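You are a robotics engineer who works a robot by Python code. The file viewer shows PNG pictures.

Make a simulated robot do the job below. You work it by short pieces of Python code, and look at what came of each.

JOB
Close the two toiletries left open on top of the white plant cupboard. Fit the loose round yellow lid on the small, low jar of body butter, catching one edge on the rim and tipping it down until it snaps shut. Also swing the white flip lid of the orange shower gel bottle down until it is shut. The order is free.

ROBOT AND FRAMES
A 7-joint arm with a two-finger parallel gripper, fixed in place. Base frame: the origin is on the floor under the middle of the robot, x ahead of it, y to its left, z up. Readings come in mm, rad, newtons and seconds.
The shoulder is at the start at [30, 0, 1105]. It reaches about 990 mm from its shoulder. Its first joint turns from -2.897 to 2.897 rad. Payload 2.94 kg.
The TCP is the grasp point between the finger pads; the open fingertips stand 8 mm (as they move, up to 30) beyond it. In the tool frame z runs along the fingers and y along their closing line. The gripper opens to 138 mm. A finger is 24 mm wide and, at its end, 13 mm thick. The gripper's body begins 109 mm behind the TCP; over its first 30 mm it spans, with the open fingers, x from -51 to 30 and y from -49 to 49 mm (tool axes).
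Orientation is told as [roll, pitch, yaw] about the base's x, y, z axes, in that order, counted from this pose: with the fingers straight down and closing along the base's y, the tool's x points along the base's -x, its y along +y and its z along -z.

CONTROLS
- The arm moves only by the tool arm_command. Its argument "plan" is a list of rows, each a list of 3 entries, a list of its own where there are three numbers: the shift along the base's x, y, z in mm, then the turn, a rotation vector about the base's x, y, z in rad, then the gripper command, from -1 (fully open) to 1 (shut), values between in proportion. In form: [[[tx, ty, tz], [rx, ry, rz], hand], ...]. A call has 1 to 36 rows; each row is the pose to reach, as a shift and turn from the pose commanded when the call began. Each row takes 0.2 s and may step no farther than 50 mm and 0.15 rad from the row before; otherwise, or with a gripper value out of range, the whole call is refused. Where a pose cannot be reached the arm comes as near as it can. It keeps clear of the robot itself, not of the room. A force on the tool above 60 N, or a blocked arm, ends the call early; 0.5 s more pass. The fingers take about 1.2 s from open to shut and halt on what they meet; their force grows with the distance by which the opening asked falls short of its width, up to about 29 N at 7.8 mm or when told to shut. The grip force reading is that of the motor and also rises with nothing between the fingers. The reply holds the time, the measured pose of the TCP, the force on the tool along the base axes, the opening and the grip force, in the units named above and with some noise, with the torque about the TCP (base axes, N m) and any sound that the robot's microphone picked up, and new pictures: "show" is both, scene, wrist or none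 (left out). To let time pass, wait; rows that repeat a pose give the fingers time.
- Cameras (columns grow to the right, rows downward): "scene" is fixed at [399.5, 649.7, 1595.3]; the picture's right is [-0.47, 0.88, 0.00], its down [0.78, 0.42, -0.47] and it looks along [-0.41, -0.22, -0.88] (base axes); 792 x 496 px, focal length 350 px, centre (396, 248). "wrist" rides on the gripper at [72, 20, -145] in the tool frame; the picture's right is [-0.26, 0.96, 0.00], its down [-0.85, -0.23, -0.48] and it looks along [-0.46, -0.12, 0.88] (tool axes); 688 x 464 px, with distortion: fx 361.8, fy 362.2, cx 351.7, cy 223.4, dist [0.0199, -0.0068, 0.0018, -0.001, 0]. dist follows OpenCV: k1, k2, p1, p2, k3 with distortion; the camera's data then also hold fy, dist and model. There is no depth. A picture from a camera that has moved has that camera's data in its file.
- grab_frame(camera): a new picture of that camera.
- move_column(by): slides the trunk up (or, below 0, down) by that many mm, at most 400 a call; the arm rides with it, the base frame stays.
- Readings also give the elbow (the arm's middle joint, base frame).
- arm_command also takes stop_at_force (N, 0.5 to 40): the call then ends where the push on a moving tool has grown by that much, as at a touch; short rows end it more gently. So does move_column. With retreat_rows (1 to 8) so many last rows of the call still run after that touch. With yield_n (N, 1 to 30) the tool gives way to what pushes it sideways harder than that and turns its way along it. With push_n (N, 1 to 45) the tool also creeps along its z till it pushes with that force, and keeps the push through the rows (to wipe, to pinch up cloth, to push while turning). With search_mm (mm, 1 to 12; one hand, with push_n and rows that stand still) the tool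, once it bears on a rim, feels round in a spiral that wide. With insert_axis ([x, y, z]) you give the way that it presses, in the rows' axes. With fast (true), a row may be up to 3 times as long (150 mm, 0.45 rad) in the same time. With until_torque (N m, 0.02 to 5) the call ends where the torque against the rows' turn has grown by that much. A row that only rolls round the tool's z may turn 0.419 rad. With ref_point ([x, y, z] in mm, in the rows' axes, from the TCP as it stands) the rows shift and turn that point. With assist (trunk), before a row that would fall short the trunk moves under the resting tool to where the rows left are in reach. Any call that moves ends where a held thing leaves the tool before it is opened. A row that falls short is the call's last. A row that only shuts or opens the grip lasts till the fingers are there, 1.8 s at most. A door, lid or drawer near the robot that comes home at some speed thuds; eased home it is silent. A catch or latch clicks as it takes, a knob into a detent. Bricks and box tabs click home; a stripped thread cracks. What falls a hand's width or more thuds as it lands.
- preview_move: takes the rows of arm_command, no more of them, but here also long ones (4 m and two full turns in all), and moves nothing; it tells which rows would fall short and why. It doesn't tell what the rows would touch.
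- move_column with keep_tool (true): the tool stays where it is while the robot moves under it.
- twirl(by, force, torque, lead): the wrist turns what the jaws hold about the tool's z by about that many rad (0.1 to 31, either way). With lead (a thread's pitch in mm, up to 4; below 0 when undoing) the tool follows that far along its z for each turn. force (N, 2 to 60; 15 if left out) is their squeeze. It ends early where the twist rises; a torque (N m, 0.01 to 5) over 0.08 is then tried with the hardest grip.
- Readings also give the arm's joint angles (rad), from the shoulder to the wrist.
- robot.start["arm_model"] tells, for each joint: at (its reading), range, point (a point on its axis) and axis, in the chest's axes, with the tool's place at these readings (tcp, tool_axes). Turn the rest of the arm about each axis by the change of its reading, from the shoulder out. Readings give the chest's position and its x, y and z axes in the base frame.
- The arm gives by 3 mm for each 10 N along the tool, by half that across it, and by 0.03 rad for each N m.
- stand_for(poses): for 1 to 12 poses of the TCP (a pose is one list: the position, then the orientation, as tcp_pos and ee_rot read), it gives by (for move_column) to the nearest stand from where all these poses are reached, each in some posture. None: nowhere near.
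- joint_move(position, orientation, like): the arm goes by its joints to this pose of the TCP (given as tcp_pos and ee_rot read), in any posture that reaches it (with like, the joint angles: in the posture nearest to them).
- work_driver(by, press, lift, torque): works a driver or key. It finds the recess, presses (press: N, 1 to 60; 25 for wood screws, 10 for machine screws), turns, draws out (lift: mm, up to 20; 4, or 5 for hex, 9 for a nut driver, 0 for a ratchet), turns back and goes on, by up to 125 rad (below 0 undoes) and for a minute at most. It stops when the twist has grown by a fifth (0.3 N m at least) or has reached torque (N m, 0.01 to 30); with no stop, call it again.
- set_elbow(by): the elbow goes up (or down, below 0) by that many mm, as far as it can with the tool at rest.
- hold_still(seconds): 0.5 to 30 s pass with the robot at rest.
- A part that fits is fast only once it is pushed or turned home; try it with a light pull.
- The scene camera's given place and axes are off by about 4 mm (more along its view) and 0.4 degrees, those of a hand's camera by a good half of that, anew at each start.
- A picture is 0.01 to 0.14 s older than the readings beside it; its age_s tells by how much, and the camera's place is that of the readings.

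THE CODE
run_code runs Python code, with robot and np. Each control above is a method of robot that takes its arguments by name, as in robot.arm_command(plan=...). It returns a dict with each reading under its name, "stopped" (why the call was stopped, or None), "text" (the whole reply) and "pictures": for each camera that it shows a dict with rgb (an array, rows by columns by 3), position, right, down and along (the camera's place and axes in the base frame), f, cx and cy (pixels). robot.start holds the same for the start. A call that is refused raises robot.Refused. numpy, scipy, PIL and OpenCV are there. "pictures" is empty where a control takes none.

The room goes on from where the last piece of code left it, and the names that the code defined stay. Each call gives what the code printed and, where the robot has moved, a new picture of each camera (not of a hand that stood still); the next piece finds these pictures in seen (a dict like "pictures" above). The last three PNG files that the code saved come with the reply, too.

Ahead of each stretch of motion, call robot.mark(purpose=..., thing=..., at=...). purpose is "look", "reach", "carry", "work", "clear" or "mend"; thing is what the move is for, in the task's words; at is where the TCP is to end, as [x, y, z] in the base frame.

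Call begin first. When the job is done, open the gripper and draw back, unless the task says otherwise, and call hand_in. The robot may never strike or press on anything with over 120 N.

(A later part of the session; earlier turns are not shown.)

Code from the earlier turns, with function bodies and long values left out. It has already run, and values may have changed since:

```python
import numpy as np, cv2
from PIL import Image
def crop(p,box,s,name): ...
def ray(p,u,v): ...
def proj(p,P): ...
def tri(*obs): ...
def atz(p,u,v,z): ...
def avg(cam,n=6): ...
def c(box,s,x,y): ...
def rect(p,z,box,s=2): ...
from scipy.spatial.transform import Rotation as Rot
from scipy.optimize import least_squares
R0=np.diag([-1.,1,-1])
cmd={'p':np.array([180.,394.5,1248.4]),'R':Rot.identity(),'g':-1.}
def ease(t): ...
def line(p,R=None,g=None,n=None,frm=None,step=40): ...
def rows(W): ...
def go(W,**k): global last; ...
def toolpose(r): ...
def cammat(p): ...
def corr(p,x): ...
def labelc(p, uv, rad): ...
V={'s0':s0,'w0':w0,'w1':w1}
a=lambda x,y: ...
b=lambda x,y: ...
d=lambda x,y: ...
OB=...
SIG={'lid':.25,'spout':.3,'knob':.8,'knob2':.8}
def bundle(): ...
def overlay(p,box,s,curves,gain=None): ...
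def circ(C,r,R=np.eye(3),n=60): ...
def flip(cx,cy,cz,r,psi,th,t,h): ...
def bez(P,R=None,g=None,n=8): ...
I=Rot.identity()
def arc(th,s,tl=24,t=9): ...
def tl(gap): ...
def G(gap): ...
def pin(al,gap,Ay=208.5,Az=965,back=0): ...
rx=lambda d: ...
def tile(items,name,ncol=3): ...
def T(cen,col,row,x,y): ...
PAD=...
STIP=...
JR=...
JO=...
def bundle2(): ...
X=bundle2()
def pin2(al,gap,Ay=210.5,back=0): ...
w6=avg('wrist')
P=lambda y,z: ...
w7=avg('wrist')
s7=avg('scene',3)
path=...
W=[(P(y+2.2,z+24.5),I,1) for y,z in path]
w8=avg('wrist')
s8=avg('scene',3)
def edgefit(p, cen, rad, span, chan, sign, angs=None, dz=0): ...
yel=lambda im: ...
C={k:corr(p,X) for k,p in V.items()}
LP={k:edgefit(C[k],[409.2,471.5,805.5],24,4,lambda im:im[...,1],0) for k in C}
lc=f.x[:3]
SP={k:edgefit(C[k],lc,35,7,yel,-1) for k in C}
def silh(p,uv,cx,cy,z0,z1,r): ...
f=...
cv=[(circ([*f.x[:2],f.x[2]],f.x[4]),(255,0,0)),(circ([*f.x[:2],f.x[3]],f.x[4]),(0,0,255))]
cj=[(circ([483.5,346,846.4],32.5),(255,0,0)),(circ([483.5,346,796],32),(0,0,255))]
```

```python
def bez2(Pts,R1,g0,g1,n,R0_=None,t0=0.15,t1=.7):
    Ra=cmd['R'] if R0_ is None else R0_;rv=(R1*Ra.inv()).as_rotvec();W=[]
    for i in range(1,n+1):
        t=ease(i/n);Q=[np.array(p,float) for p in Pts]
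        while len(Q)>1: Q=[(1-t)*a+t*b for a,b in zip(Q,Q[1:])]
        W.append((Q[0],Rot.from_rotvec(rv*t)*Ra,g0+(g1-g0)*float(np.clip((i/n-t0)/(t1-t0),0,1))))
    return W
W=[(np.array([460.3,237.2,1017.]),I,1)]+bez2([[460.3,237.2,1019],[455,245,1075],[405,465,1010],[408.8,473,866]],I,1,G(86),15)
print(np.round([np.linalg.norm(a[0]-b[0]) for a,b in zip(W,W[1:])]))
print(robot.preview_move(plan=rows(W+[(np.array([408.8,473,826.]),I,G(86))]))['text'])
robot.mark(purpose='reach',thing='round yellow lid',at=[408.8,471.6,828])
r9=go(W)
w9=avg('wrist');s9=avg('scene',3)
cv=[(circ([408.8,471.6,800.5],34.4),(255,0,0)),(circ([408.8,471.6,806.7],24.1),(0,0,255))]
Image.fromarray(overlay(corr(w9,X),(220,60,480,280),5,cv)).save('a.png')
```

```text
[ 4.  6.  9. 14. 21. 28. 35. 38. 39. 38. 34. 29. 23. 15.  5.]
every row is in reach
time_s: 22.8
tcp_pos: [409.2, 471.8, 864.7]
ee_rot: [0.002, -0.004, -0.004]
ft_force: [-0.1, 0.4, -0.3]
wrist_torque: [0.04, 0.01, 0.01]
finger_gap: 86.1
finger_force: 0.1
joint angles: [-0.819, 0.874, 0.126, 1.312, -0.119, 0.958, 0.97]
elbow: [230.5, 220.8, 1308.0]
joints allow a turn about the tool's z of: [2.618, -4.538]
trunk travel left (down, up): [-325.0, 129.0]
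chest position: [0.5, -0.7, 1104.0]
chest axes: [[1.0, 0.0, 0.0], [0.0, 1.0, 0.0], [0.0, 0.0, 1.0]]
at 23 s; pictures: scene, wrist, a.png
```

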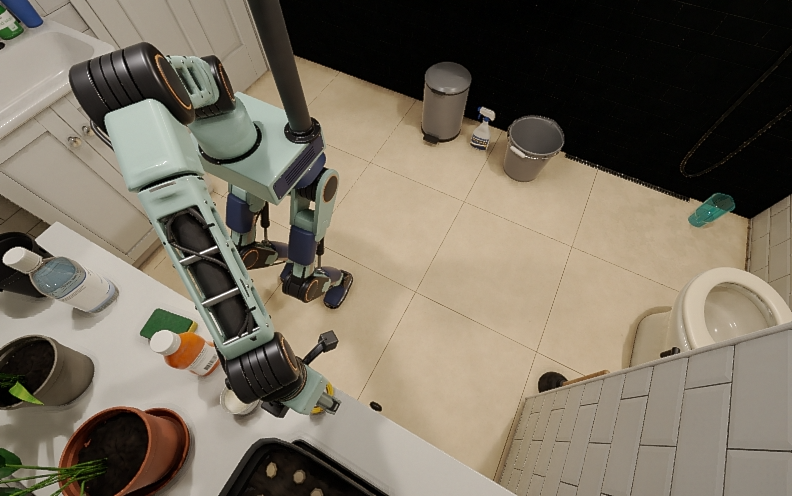

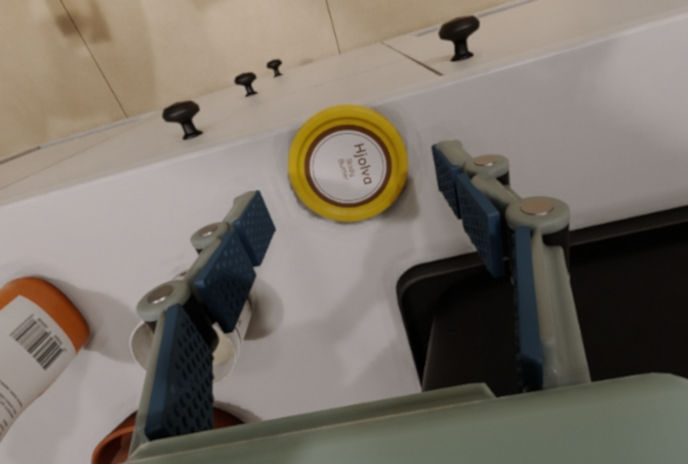

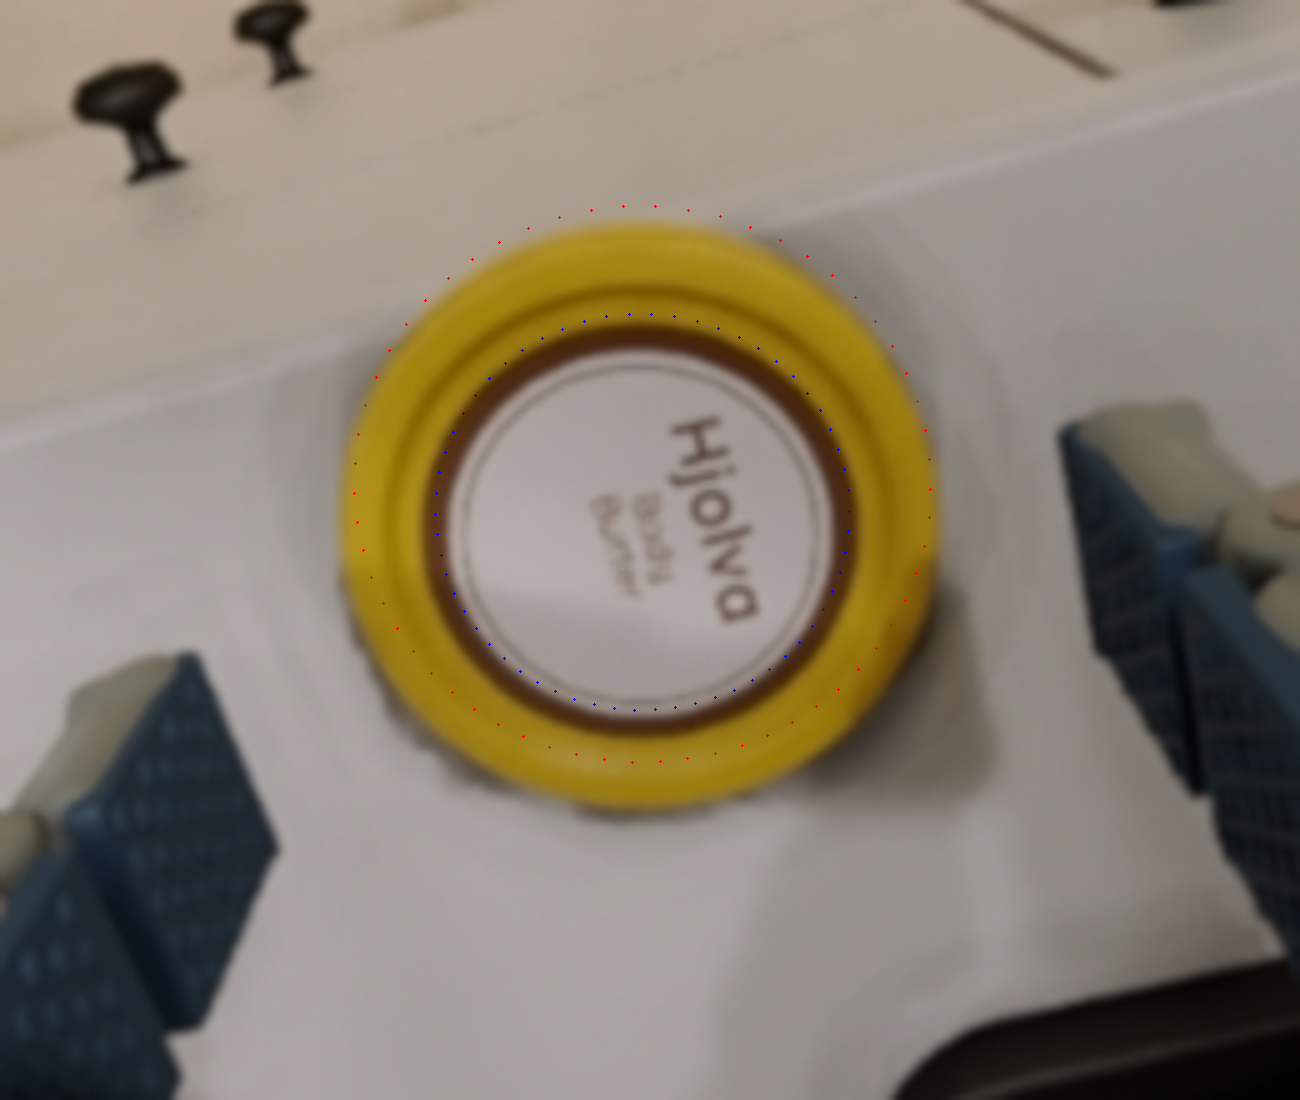

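```python
V.update(w9=w9);C['w9']=corr(w9,X)
LP['w9']=edgefit(C['w9'],[410.5,471.5,806.7],24,4,lambda im:im[...,1],0)
SP['w9']=edgefit(C['w9'],[410.5,471.5,806.7],35,5,yel,-1)
JR['w8']=[c((428,62),7,x-700,y) for x,y in [(1140,101),(1040,122),(950,180),(880,270),(838,380),(842,470),(1230,118),(1300,175),(1345,260),(1357,330)]]
JO['w8']=[c((428,62),7,x-700,y) for x,y in [(1030,640),(930,608),(860,545),(1150,618),(1250,555)]]
JR['w6']=[c((305,85),7,*q) for q in [(420,108),(350,135),(290,195),(255,275),(243,350),(490,135),(555,210),(585,300)]]
JR['w5']=[c((220,80),5,*q) for q in [(1160,28),(1080,55),(1020,115),(980,200),(980,280),(1230,38),(1280,75)]]
JR['w7']=[c((220,80),5,*q) for q in [(1100,30),(1060,90),(1040,170),(1055,240)]]
JO['w7']=[c((220,80),5,*q) for q in [(1170,328),(1100,308),(1050,260),(1250,315)]]
def rays(p,U):
    U=np.array(U,float).reshape(-1,2)
    if 'dist' in p:
        K=np.array([[p['f'],0,p['cx']],[0,p['fy'],p['cy']],[0,0,1]]);xy=cv2.undistortPoints(U[:,None],K,np.array(p['dist']))[:,0]
    else: xy=(U-[p['cx'],p['cy']])/p['f']
    return p['along']+xy[:,:1]*p['right']+xy[:,1:]*p['down']
def rad(p,U,cen):
    d=rays(p,U);Q=p['position']+d*((cen[2]-p['position'][2])/d[:,2:]);return np.linalg.norm(Q[:,:2]-cen[:2],axis=1)
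def bundle3(z0=None):
    names=[n for n in OB if n!='lid'];X0=[tri(*[(V[k],*uv) for k,uv in OB[n].items()])[0] for n in names];wk=[k for k in V if k[0]=='w'];o=29;o2=o+3*len(names)
    def cams(z):
        x=z[:12];C={'s0':corr(V['s0'],x)}
        for i,k in enumerate(wk):
            xx=x.copy();xx[6:]+=z[o2+6*i:o2+6*i+6];C[k]=corr(V[k],xx)
        return C
    def res(z):
        x=z[:12];TL=z[12:15];hw=z[15];jc=z[16:19];ri,ro=z[19:21];C=cams(z)
        r=list(x/np.array([3,3,6,.005,.005,.005,1.7,1.7,2.5,.003,.003,.003]))+[(TL[0]-8)/1.5,(TL[1]-28)/4,(TL[2]-24)/4,(hw-11.5)/1,z[21]/.7,(ro-ri-1.2)/.5]
        r+=list(z[o2:]/np.tile([.3,.3,.3,.0012,.0012,.0012],len(wk)))
        for i,n in enumerate(names):
            for k,uv in OB[n].items(): r+=list((proj(C[k],z[o+3*i:o+3+3*i])[0]-uv)/SIG.get(n,.6))
        for k,rd,sx,y,ti,uv in PAD:
            t,Rm=toolpose(rd);r+=list((proj(corr(V[k],x),t+Rm@[sx*hw,y+np.sign(y)*z[21],TL[ti]])[0]-uv)/.7)
        for rd,xy,uv in STIP:
            t,Rm=toolpose(rd);r+=list((proj(C['s0'],t+Rm@[*xy,TL[2]-1])[0]-uv)/.8)
        for D,rr in ((JR,ri),(JO,ro)):
            for k,U in D.items(): r+=list((rad(C[k],U,jc)-rr)/(1.5 if k=='s0' else .7))
        for k,U in LP.items():
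            if len(U): r+=list((rad(C[k],U,z[22:25])-z[25])/(2.5 if k in('s0','w0') else 1))
        for k,U in SP.items():
            if len(U): r+=list((np.min([rad(C[k],U,np.r_[z[22:24],h]) for h in np.linspace(z[26],z[27],4)],0)-z[28])/(3 if k in('s0','w0') else 1.2))
        return np.array(r)
    f=least_squares(res,np.r_[X,7.5,26,24.5,12,483.5,346,846,30.5,32,0,410,471.5,807,24,801,807,34.4,np.ravel(X0),np.zeros(6*len(wk))],x_scale='jac',loss='soft_l1',f_scale=2);sd=np.sqrt(np.diag(np.linalg.inv(f.jac.T@f.jac)))
    for n,a,b in [('scene',0,6),('wrist',6,12),('tips',12,16),('jar',16,22),('label',22,26),('lid z0 z1 r',26,29),('spout',29,32)]: print(n,f.x[a:b],sd[a:b])
    print(f.x[o2:].reshape(-1,6)*[1,1,1,1e3,1e3,1e3],np.std(f.fun))
    return f.x,cams(f.x)
Z,C=bundle3();X=Z[:12]
cv=[(circ([*Z[22:24],Z[26]],Z[28]),(255,0,0)),(circ([*Z[22:24],Z[27]],Z[28]),(0,0,255))]
cj=[(circ(Z[16:19],Z[20]),(255,0,0)),(circ([*Z[16:18],Z[26]],Z[20]),(0,0,255))]
Image.fromarray(np.hstack([overlay(C['w6'],(370,0,450,80),8,cv),overlay(C['w9'],(284,100,412,228),5,cv)])).save('a.png')
Image.fromarray(np.hstack([overlay(C['w6'],(305,85,405,185),7,cj),overlay(C['w8'],(428,62,528,162),7,cj)])).save('b.png')
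crop(s9,(135,315,235,395),10,'c.png')
```

```text
scene [ 1.75   1.952  9.455  0.     0.002 -0.   ] [1.862 1.951 1.988 0.003 0.002 0.002]
wrist [-0.074  0.904  2.695 -0.005  0.006  0.002] [0.367 0.529 0.969 0.002 0.002 0.001]
tips [ 6.81  25.499 23.93  11.901] [0.993 1.172 1.254 0.15 ]
jar [483.389 345.828 849.72   30.06   32.25    0.383] [0.566 0.41  0.926 0.167 0.192 0.348]
label [409.885 470.964 808.635  23.958] [0.586 0.427 0.995 0.087]
lid z0 z1 r [803.263 809.44   34.299] [1.025 1.093 0.157]
spout [459.849 230.764 980.561] [0.482 0.343 0.992]
[[-0.063  0.058  0.085 -0.757 -0.834  0.115]
 [ 0.275 -0.155  0.069  0.938  1.562  0.326]
 [-0.144  0.263 -0.571  0.377  0.904  0.318]
 [-0.189 -0.181  0.111  0.545 -1.505 -0.595]
 [ 0.016  0.35   0.101 -2.049 -0.136  0.329]
 [ 0.125 -0.025  0.016 -0.166  0.496  0.37 ]
 [-0.052  0.039  0.039 -0.621 -0.306  0.507]
 [-0.12   0.093  0.088 -0.764 -0.86  -0.549]
 [ 0.241  0.014 -0.121  0.011  1.539  0.309]
 [-0.087 -0.395  0.023  1.289 -0.299 -0.038]] 0.4276354355851328
at 23 s; pictures: a.png, b.png, c.png
```

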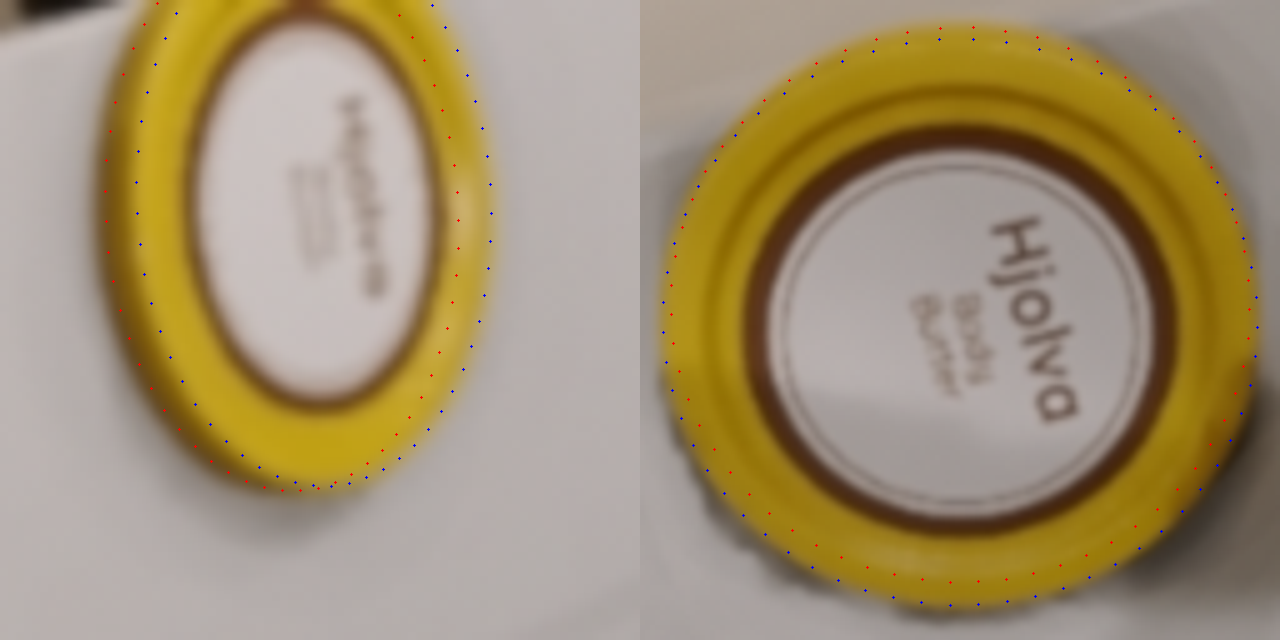

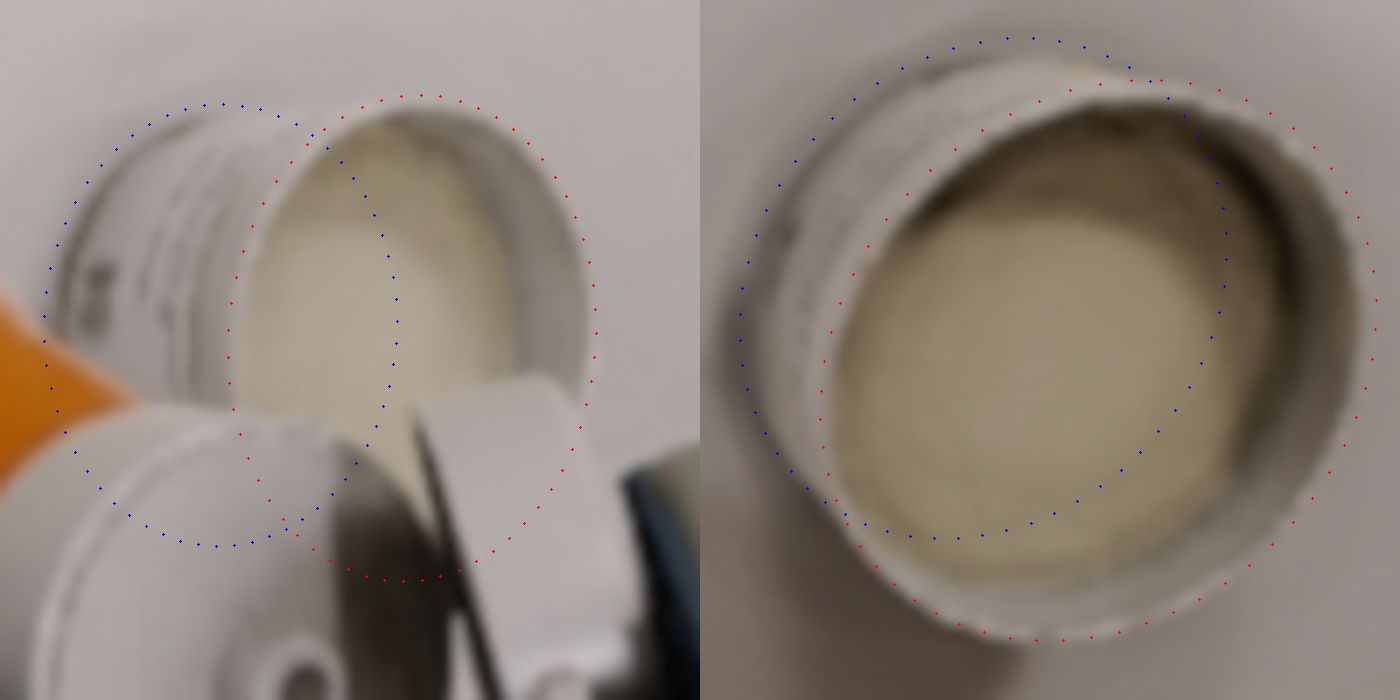

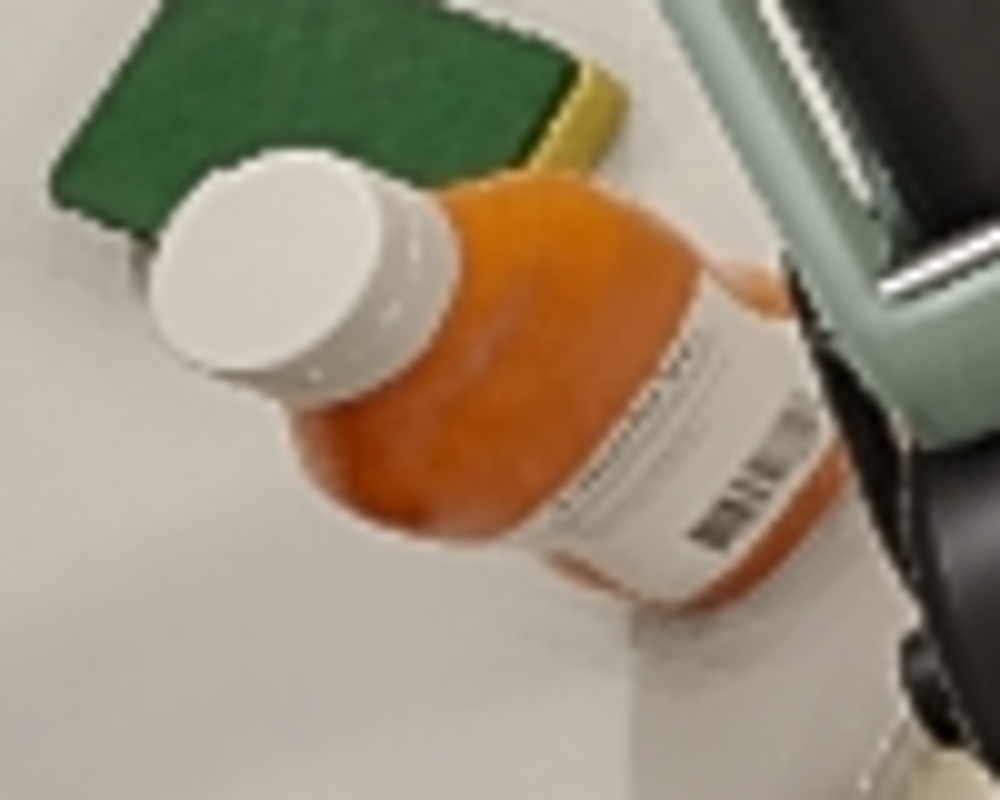

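```python
W=[(np.array([409.5,472.2,z]),I,G(g)) for z,g in [(861,86),(856,82),(851,78),(846,78),(841,78),(837,78),(834,78),(832.2,78),(831.2,78)]]
r10=go(W,stop_at_force=3)
w10=avg('wrist')
cv=[(circ([*Z[22:24],Z[26]],Z[28]),(255,0,0)),(circ([*Z[22:24],Z[27]],Z[28]),(0,0,255))]
Image.fromarray(overlay(corr(w10,X),(220,60,480,280),5,cv)).save('a.png')
```

```text
time_s: 25.0
tcp_pos: [408.7, 472.2, 832.1]
ee_rot: [0.002, -0.004, -0.004]
ft_force: [1.3, -0.1, -0.4]
wrist_torque: [-0.01, -0.01, 0.02]
finger_gap: 78.0
finger_force: 0.1
joint angles: [-0.82, 0.929, 0.119, 1.316, -0.122, 0.901, 0.97]
elbow: [239.8, 229.0, 1293.7]
joints allow a turn about the tool's z of: [2.618, -4.538]
trunk travel left (down, up): [-325.0, 129.0]
chest position: [0.5, -0.7, 1104.0]
chest axes: [[1.0, 0.0, 0.0], [0.0, 1.0, 0.0], [0.0, 0.0, 1.0]]
at 25 s; pictures: scene, wrist, a.png
```

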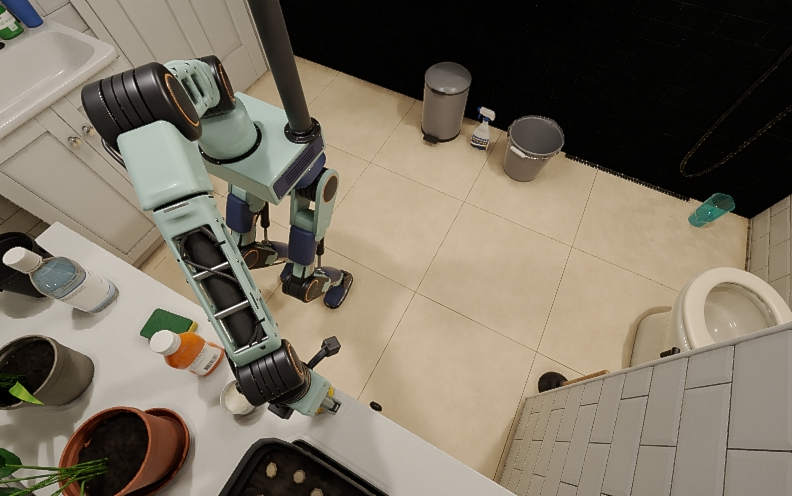

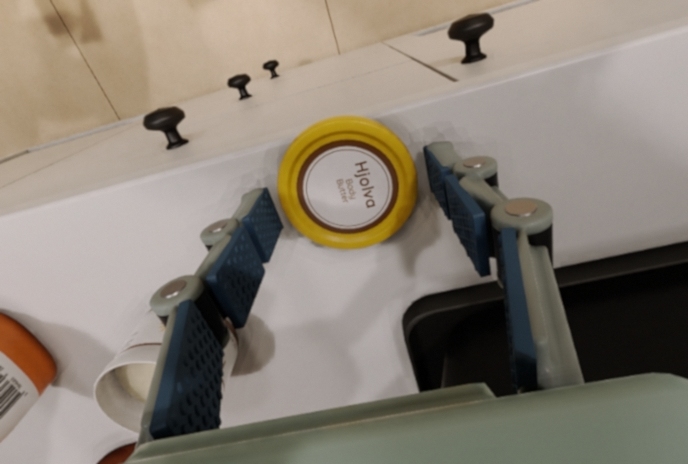

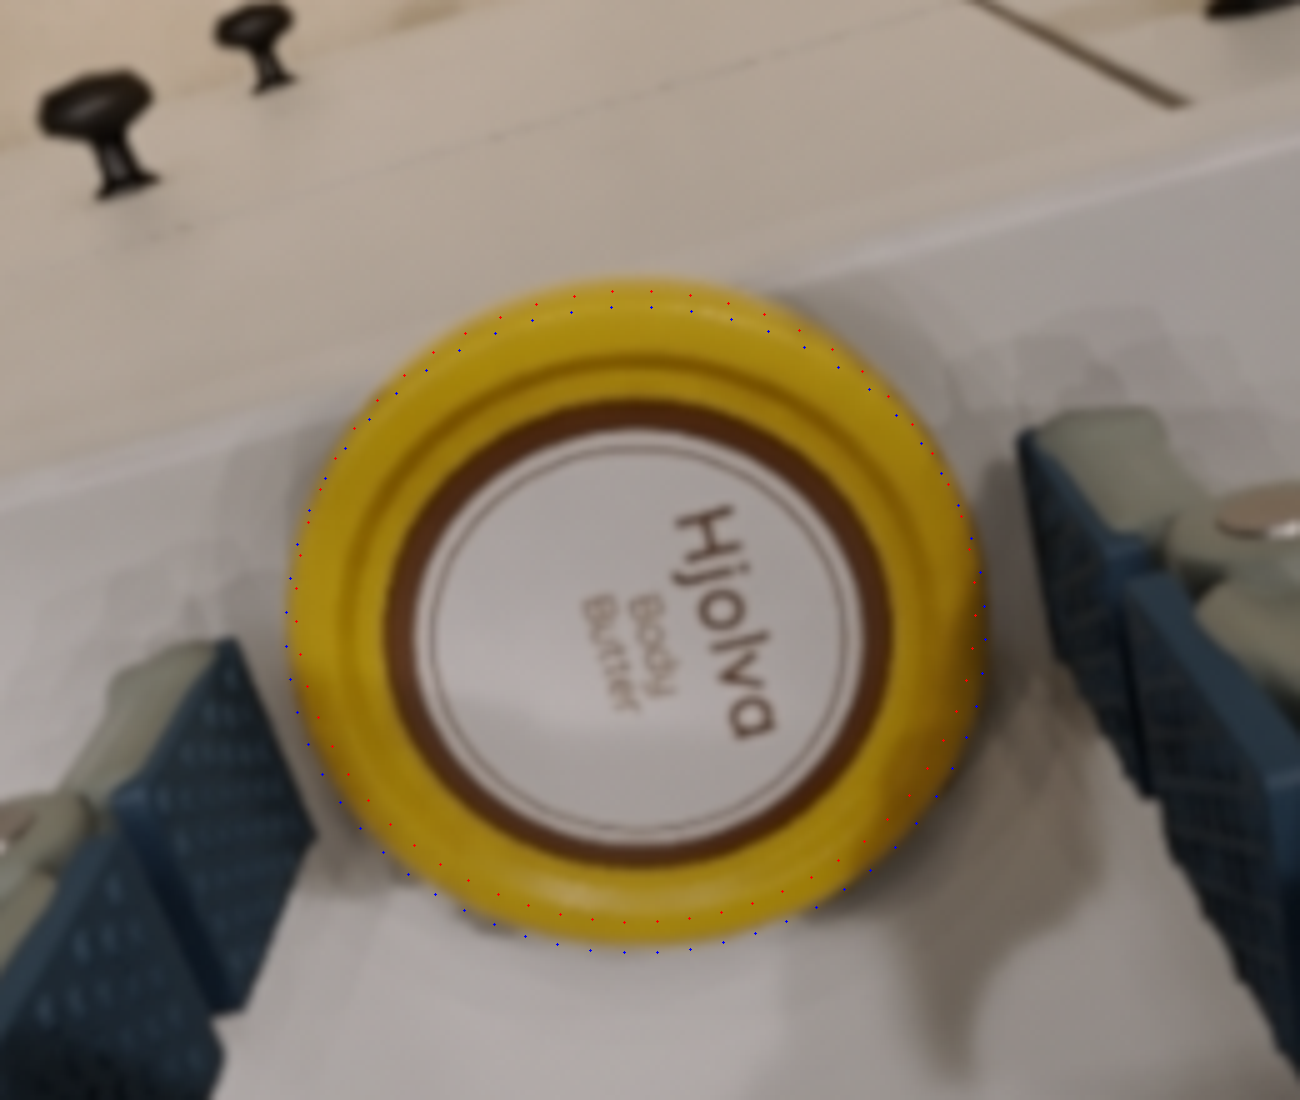

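```python
W=[(np.array([409.9,471.6,829.6]),I,G(78)),(np.array([410.1,471.3,828.2]),I,G(78))]
r=go(W,stop_at_force=3)
if not r['stopped']:
    r11=go([(cmd['p'].copy(),I,G(55))])
w11=avg('wrist')
Image.fromarray(overlay(corr(w11,X),(220,60,480,280),5,cv)).save('a.png')
```

```text
time_s: 25.7
tcp_pos: [409.5, 469.9, 829.7]
ee_rot: [0.002, -0.004, -0.004]
ft_force: [-0.1, 0.1, 0.2]
wrist_torque: [0.01, 0.0, -0.04]
finger_gap: 78.0
finger_force: 0.1
joint angles: [-0.819, 0.932, 0.119, 1.318, -0.122, 0.895, 0.97]
elbow: [236.5, 229.5, 1293.6]
joints allow a turn about the tool's z of: [2.618, -4.538]
trunk travel left (down, up): [-325.0, 129.0]
chest position: [0.5, -0.7, 1104.0]
chest axes: [[1.0, 0.0, -0.0001], [0.0, 1.0, 0.0], [0.0001, 0.0, 1.0]]
time_s: 26.2
tcp_pos: [409.5, 469.8, 829.7]
ee_rot: [0.002, -0.004, -0.004]
ft_force: [-0.3, -0.3, 0.6]
mean force: [0.03, -0.05, 0.19]
wrist_torque: [0.04, -0.03, -0.04]
finger_gap: 71.9
finger_force: 29.1
joint angles: [-0.819, 0.932, 0.119, 1.318, -0.122, 0.895, 0.969]
elbow: [236.5, 229.5, 1293.6]
joints allow a turn about the tool's z of: [2.618, -4.538]
trunk travel left (down, up): [-325.0, 129.0]
chest position: [0.5, -0.7, 1104.0]
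chest axes: [[1.0, 0.0, 0.0], [0.0, 1.0, 0.0], [0.0, 0.0, 1.0]]
at 26 s; pictures: scene, wrist, a.png
```

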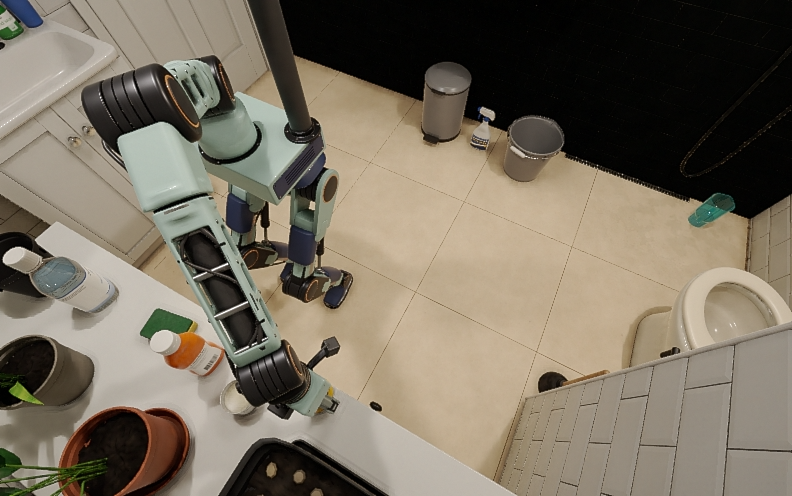

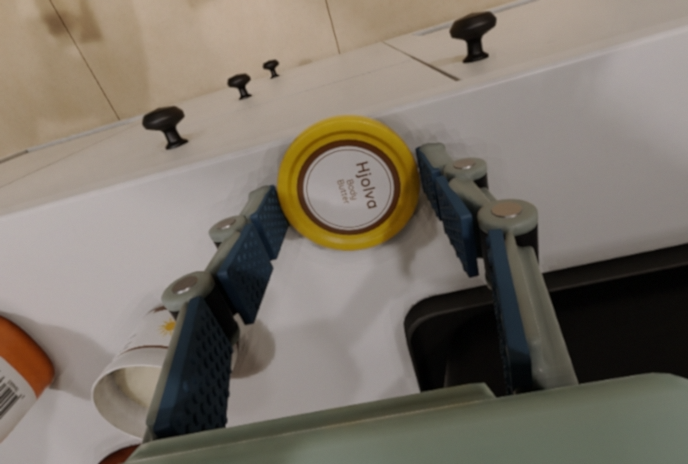

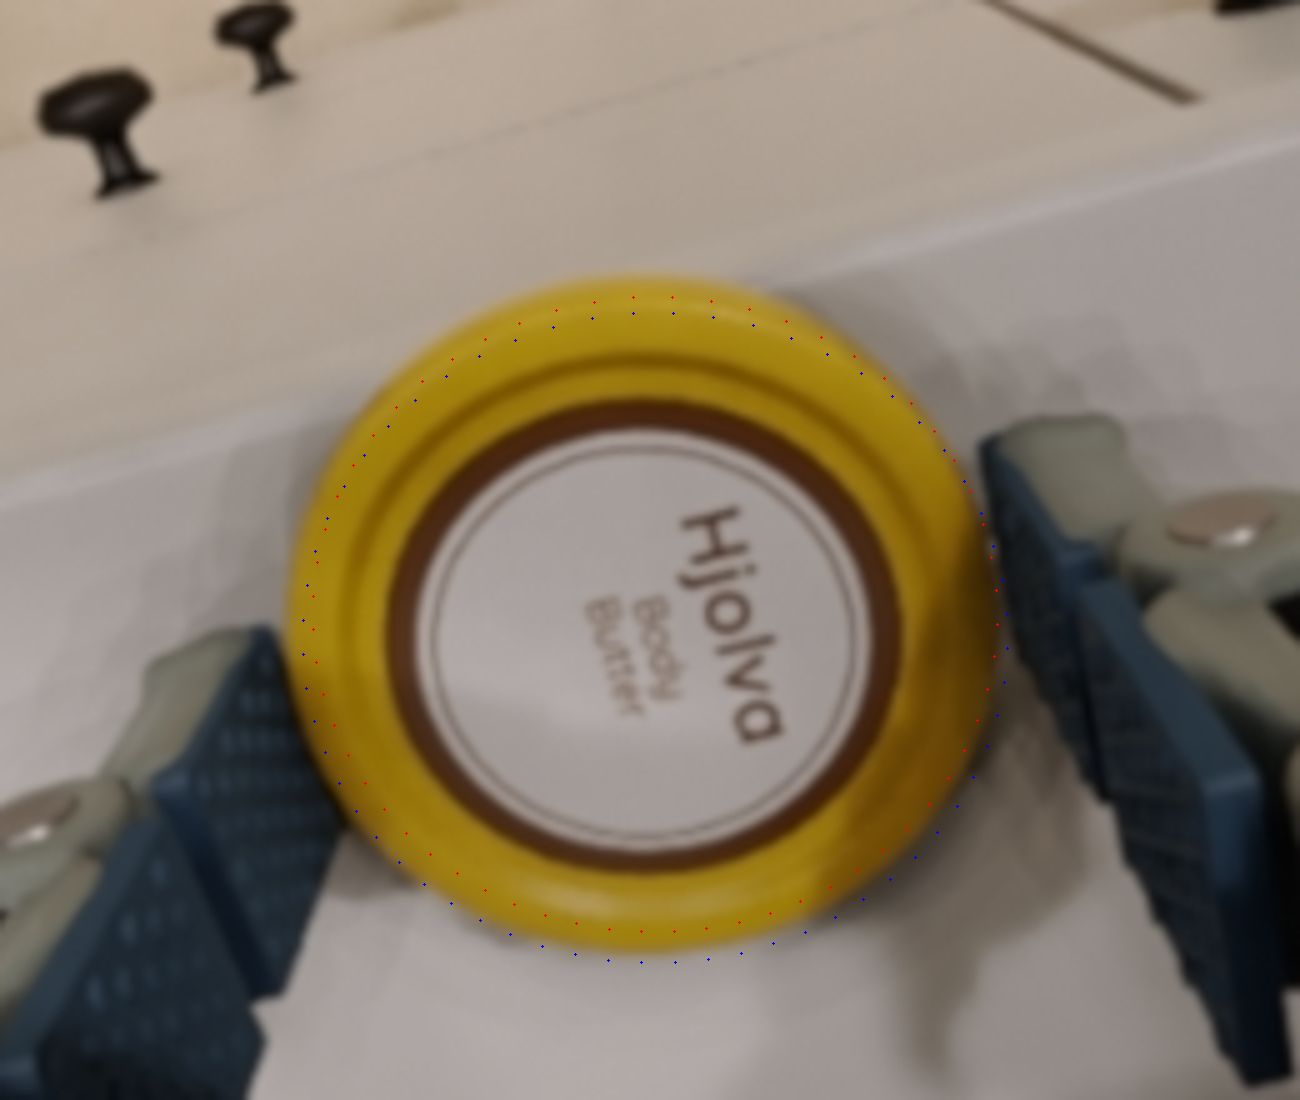

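```python
def lidpose(p,rd,init=None,free=True):
    p=corr(p,X);t,Rm=toolpose(rd);q=dict(p);q['position']=Rm.T@(p['position']-t)
    for k in('right','down','along'): q[k]=Rm.T@p[k]
    z=np.array([0,0,21.,0,0]) if init is None else init
    from scipy.ndimage import gaussian_filter1d as gf
    g=p['rgb'][...,1].astype(np.float32)
    for it in range(2):
        Rl=Rot.from_rotvec([z[3],z[4],0]).as_matrix();U=[]
        for a in np.linspace(0,2*np.pi,120,endpoint=False):
            rr=np.arange(20,28,.05);u=proj(q,z[:3]+np.outer(rr,Rl@[np.cos(a),np.sin(a),0])).astype(np.float32)
            v=cv2.remap(g,u[None,:,0].copy(),u[None,:,1].copy(),cv2.INTER_CUBIC)[0];U.append(u[np.argmin(gf(v,6))])
        d=rays(q,U)
        def res(z):
            n=Rot.from_rotvec([z[3],z[4],0]).apply([0,0,1]);Q=q['position']+d*(((z[:3]-q['position'])@n)/(d@n))[:,None]
            return np.r_[np.linalg.norm(Q-z[:3],axis=1)-Z[25],z[3:]*(0 if free else 1e3)]
        f=least_squares(res,z,loss='soft_l1',f_scale=.2);z=f.x
    return z,np.std(f.fun),q
for p,rd in((w9,r9),(w10,r10),(w11,r11)):
    t,Rm=toolpose(rd);z,e,q=lidpose(p,rd,np.r_[Rm.T@(Z[22:25]-t),0,0]);print(z,e,t+Rm@z[:3]);z,e,q=lidpose(p,rd,z,False);print('  ',z,e,t+Rm@z[:3])
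LT=np.array([z[0],z[1],z[2]+7.5])   # centre of the skirt's lower edge, tool frame
JC=Z[16:19].copy()
ry=lambda d:Rot.from_rotvec([0,np.radians(d),0])
def tcp_for(lidc,R): return np.array(lidc)-R.as_matrix()@R0@LT
Rt=ry(-12);end=tcp_for(JC+[-5,1.3,48],Rt)
p0=cmd['p'].copy()
W=[(p0+[0,0,3],I,G(55))]+bez2([p0+[0,0,4],p0+[0,0,90],end+[-40,50,25],end],Rt,G(55),G(55),12)
print(np.round([w[0] for w in W]));print(robot.preview_move(plan=rows(W))['text'])
robot.mark(purpose='carry',thing='round yellow lid, to the jar of body butter',at=list(tcp_for(JC+[-2,0,3],Rt)))
r12=go(W)
w12=avg('wrist');s12=avg('scene',3)
print(lidpose(w12,r12,z)[:2])
cj=[(circ(JC,31.5),(255,0,0))]
Image.fromarray(overlay(corr(w12,X),(240,40,460,270),5,cj)).save('a.png')
```

```text
[-1.48  -1.056 56.468 -0.     0.003] 0.05789761754819931 [410.902 470.851 808.237]
   [-1.499 -1.061 56.542 -0.     0.   ] 0.057625672573836356 [410.922 470.845 808.162]
[-0.96  -1.067 24.608 -0.004  0.013] 0.11508275626503632 [409.755 471.178 807.494]
   [-1.077 -1.105 25.048 -0.     0.   ] 0.12287552912244522 [409.873 471.14  807.055]
[ 1.438  0.387 20.263 -0.005  0.032] 0.10516255147928397 [408.145 470.233 809.433]
   [ 1.075  0.289 21.429 -0.     0.   ] 0.16632279035289363 [408.512 470.136 808.267]
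[[410. 471. 831.]
 [410. 471. 837.]
 [410. 470. 850.]
 [412. 466. 869.]
 [415. 458. 888.]
 [420. 445. 906.]
 [427. 428. 921.]
 [436. 408. 930.]
 [446. 389. 934.]
 [456. 372. 934.]
 [465. 358. 931.]
 [471. 350. 928.]
 [473. 347. 926.]]
every row is in reach
time_s: 29.3
tcp_pos: [473.2, 345.2, 925.2]
ee_rot: [-0.006, -0.208, 0.002]
ft_force: [-1.0, -0.4, -0.5]
wrist_torque: [0.0, 0.0, 0.01]
finger_gap: 71.9
finger_force: 28.7
joint angles: [-0.716, 0.583, 0.019, 1.67, -0.225, 0.749, 0.885]
elbow: [199.6, 148.7, 1386.8]
joints allow a turn about the tool's z of: [2.967, -4.538]
trunk travel left (down, up): [-325.0, 129.0]
chest position: [0.5, -0.7, 1104.0]
chest axes: [[1.0, 0.0, 0.0], [0.0, 1.0, 0.0], [0.0, 0.0, 1.0]]
(array([ 1.251,  0.035, 19.049, -0.008,  0.037]), np.float64(0.15519139946764568))
at 29 s; pictures: scene, wrist, a.png
```

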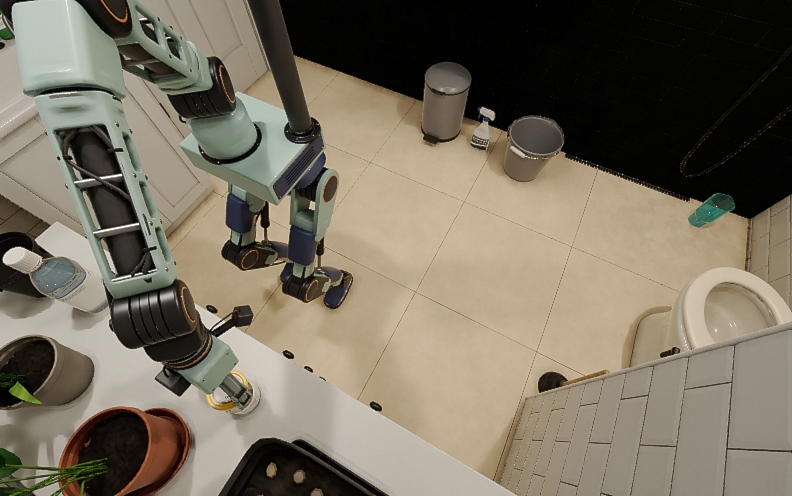

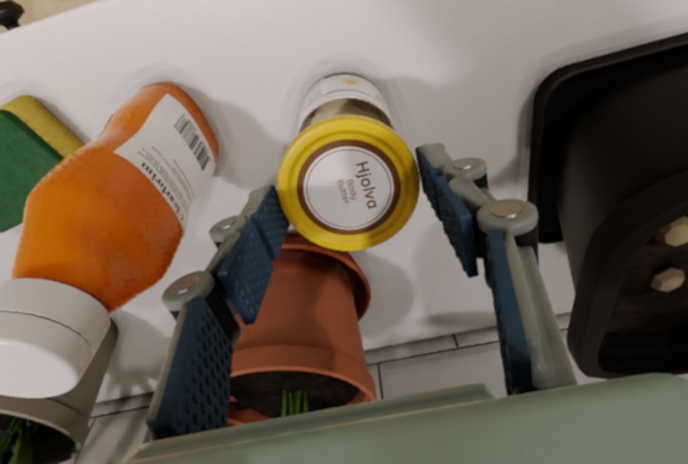

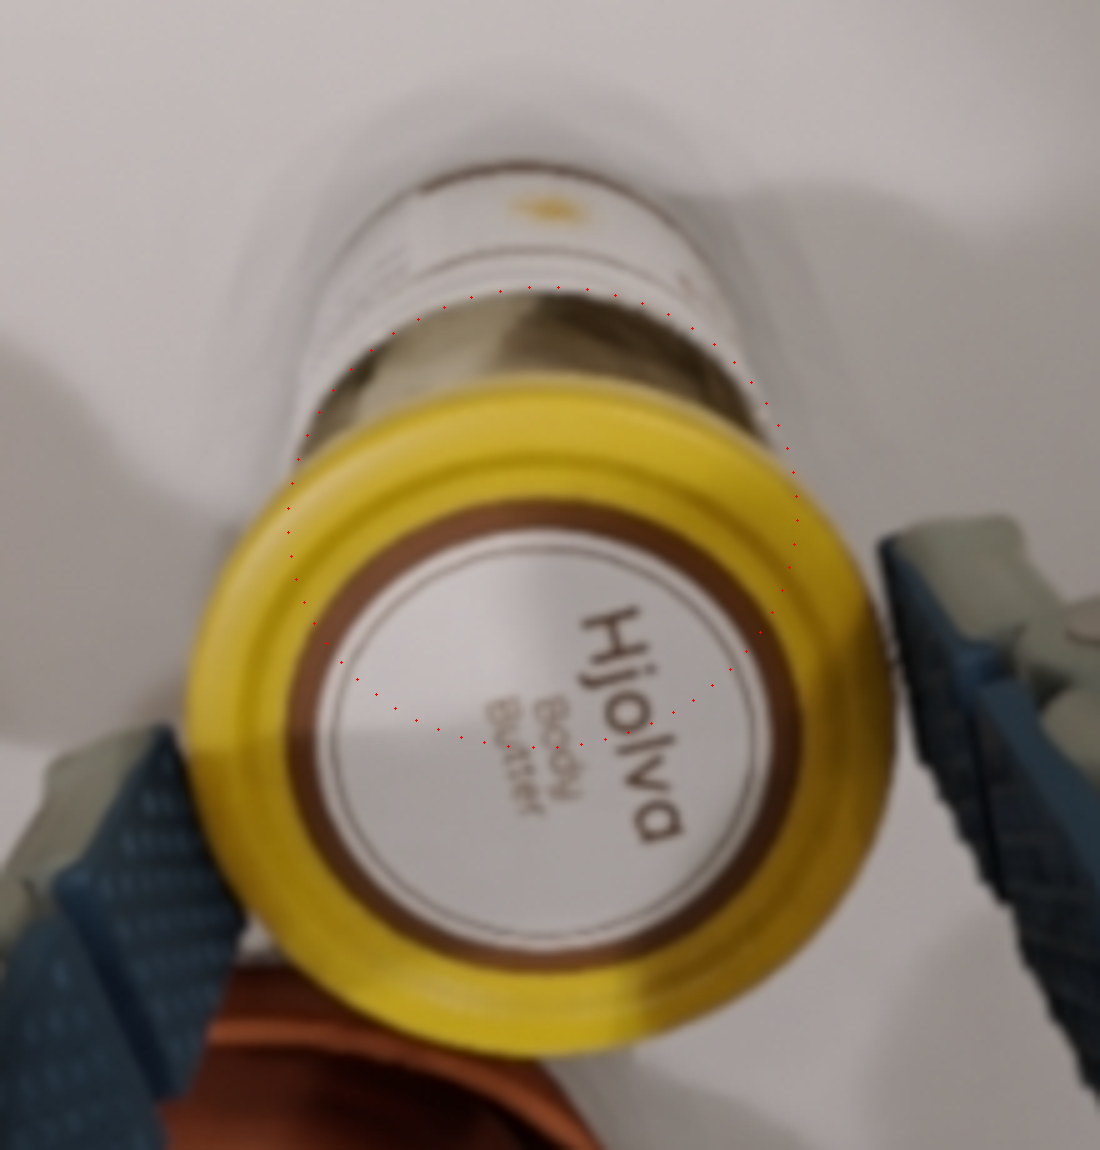

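```python
from scipy.ndimage import gaussian_filter1d as gf
def lidpose2(p,rd,z,rin=None,free=True):
    p=corr(p,X);t,Rm=toolpose(rd);q=dict(p);q['position']=Rm.T@(p['position']-t)
    for k in('right','down','along'): q[k]=Rm.T@p[k]
    g=p['rgb'][...,1].astype(np.float32);z=np.array(z,float)
    for it in range(2):
        Rl=Rot.from_rotvec([z[3],z[4],0]).as_matrix();U=[]
        for a in np.linspace(0,2*np.pi,180,endpoint=False):
            rr=np.arange(20.5,25,.02);u=proj(q,z[:3]+np.outer(rr,Rl@[np.cos(a),np.sin(a),0])).astype(np.float32)
            v=cv2.remap(g,u[None,:,0].copy(),u[None,:,1].copy(),cv2.INTER_CUBIC)[0];U.append(u[np.argmin(gf(v,15,order=1))])
        d=rays(q,U)
        def rr_(z):
            n=Rot.from_rotvec([z[3],z[4],0]).apply([0,0,1]);Q=q['position']+d*(((z[:3]-q['position'])@n)/(d@n))[:,None];return np.linalg.norm(Q-z[:3],axis=1)
        if rin is None: return np.median(rr_(z))
        f=least_squares(lambda z:np.r_[rr_(z)-rin,z[3:]*(0 if free else 1e3)],z,loss='soft_l1',f_scale=.2);z=f.x
    return z,np.std(f.fun)
rin=lidpose2(w9,r9,[-1.5,-1.06,56.4,0,0]);print(rin)
for p,rd,z in((w9,r9,[-1.5,-1,56.4,0,0]),(w10,r10,[-1,-1,25,0,0]),(w11,r11,[1,.3,21,0,0]),(w12,r12,[1,.3,21,0,0])):
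    t,Rm=toolpose(rd);a1=lidpose2(p,rd,z,rin);a2=lidpose2(p,rd,z,rin,False);print(a1,a2,t+Rm@a2[0][:3])
c12=corr(w12,X)
U=edgefit(c12,JC,30.2,4,lambda im:im[...,2],1,angs=np.arange(125,255,4))
for zz in (848,849.7,851.5):
    f=least_squares(lambda v:rad(c12,U,np.r_[v[:2],zz])-v[2],[483,346,30],loss='soft_l1',f_scale=.2);f2=least_squares(lambda v:rad(c12,U,np.r_[v[:2],zz])-30.3,[483,346],loss='soft_l1',f_scale=.2);print(zz,f.x,np.std(f.fun),f2.x,np.std(f2.fun))
Image.fromarray(overlay(c12,(280,60,410,140),10,[(np.array([atz(c12,*u,849.7) for u in U]),(255,0,0))])).save('a.png')
crop(s12,(190,360,280,430),12,'b.png')
crop(w12,(0,240,140,420),6,'c.png')
```

```text
22.415306800063735
(array([-1.527, -1.058, 56.509,  0.001, -0.002]), np.float64(0.03976510543169814)) (array([-1.502, -1.051, 56.427,  0.   , -0.   ]), np.float64(0.03972003204565612)) [410.924 470.854 808.277]
(array([-1.666, -1.19 , 26.18 ,  0.001, -0.003]), np.float64(0.03198186396237881)) (array([-1.623, -1.179, 26.053,  0.   , -0.   ]), np.float64(0.03540913228344731)) [410.422 471.066 806.051]
(array([ 0.43 ,  0.095, 22.823,  0.001, -0.002]), np.float64(0.030643720707033178)) (array([ 0.459,  0.101, 22.731,  0.   , -0.   ]), np.float64(0.031077758836704494)) [409.133 469.948 806.968]
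(array([ 0.674, -0.238, 20.914,  0.004, -0.002]), np.float64(0.033601337390036144)) (array([ 0.719, -0.235, 20.792,  0.   , -0.   ]), np.float64(0.036816399236066014)) [476.791 344.847 904.709]
848 [483.357 344.764  30.655] 0.8038626637195988 [482.942 344.763] 0.7808638307449502
849.7 [482.454 344.933  30.398] 0.7971024584836051 [482.339 344.935] 0.789741644426424
851.5 [481.499 345.113  30.127] 0.7899442959261349 [481.703 345.108] 0.8046100103535062
at 29 s; pictures: a.png, b.png, c.png
```

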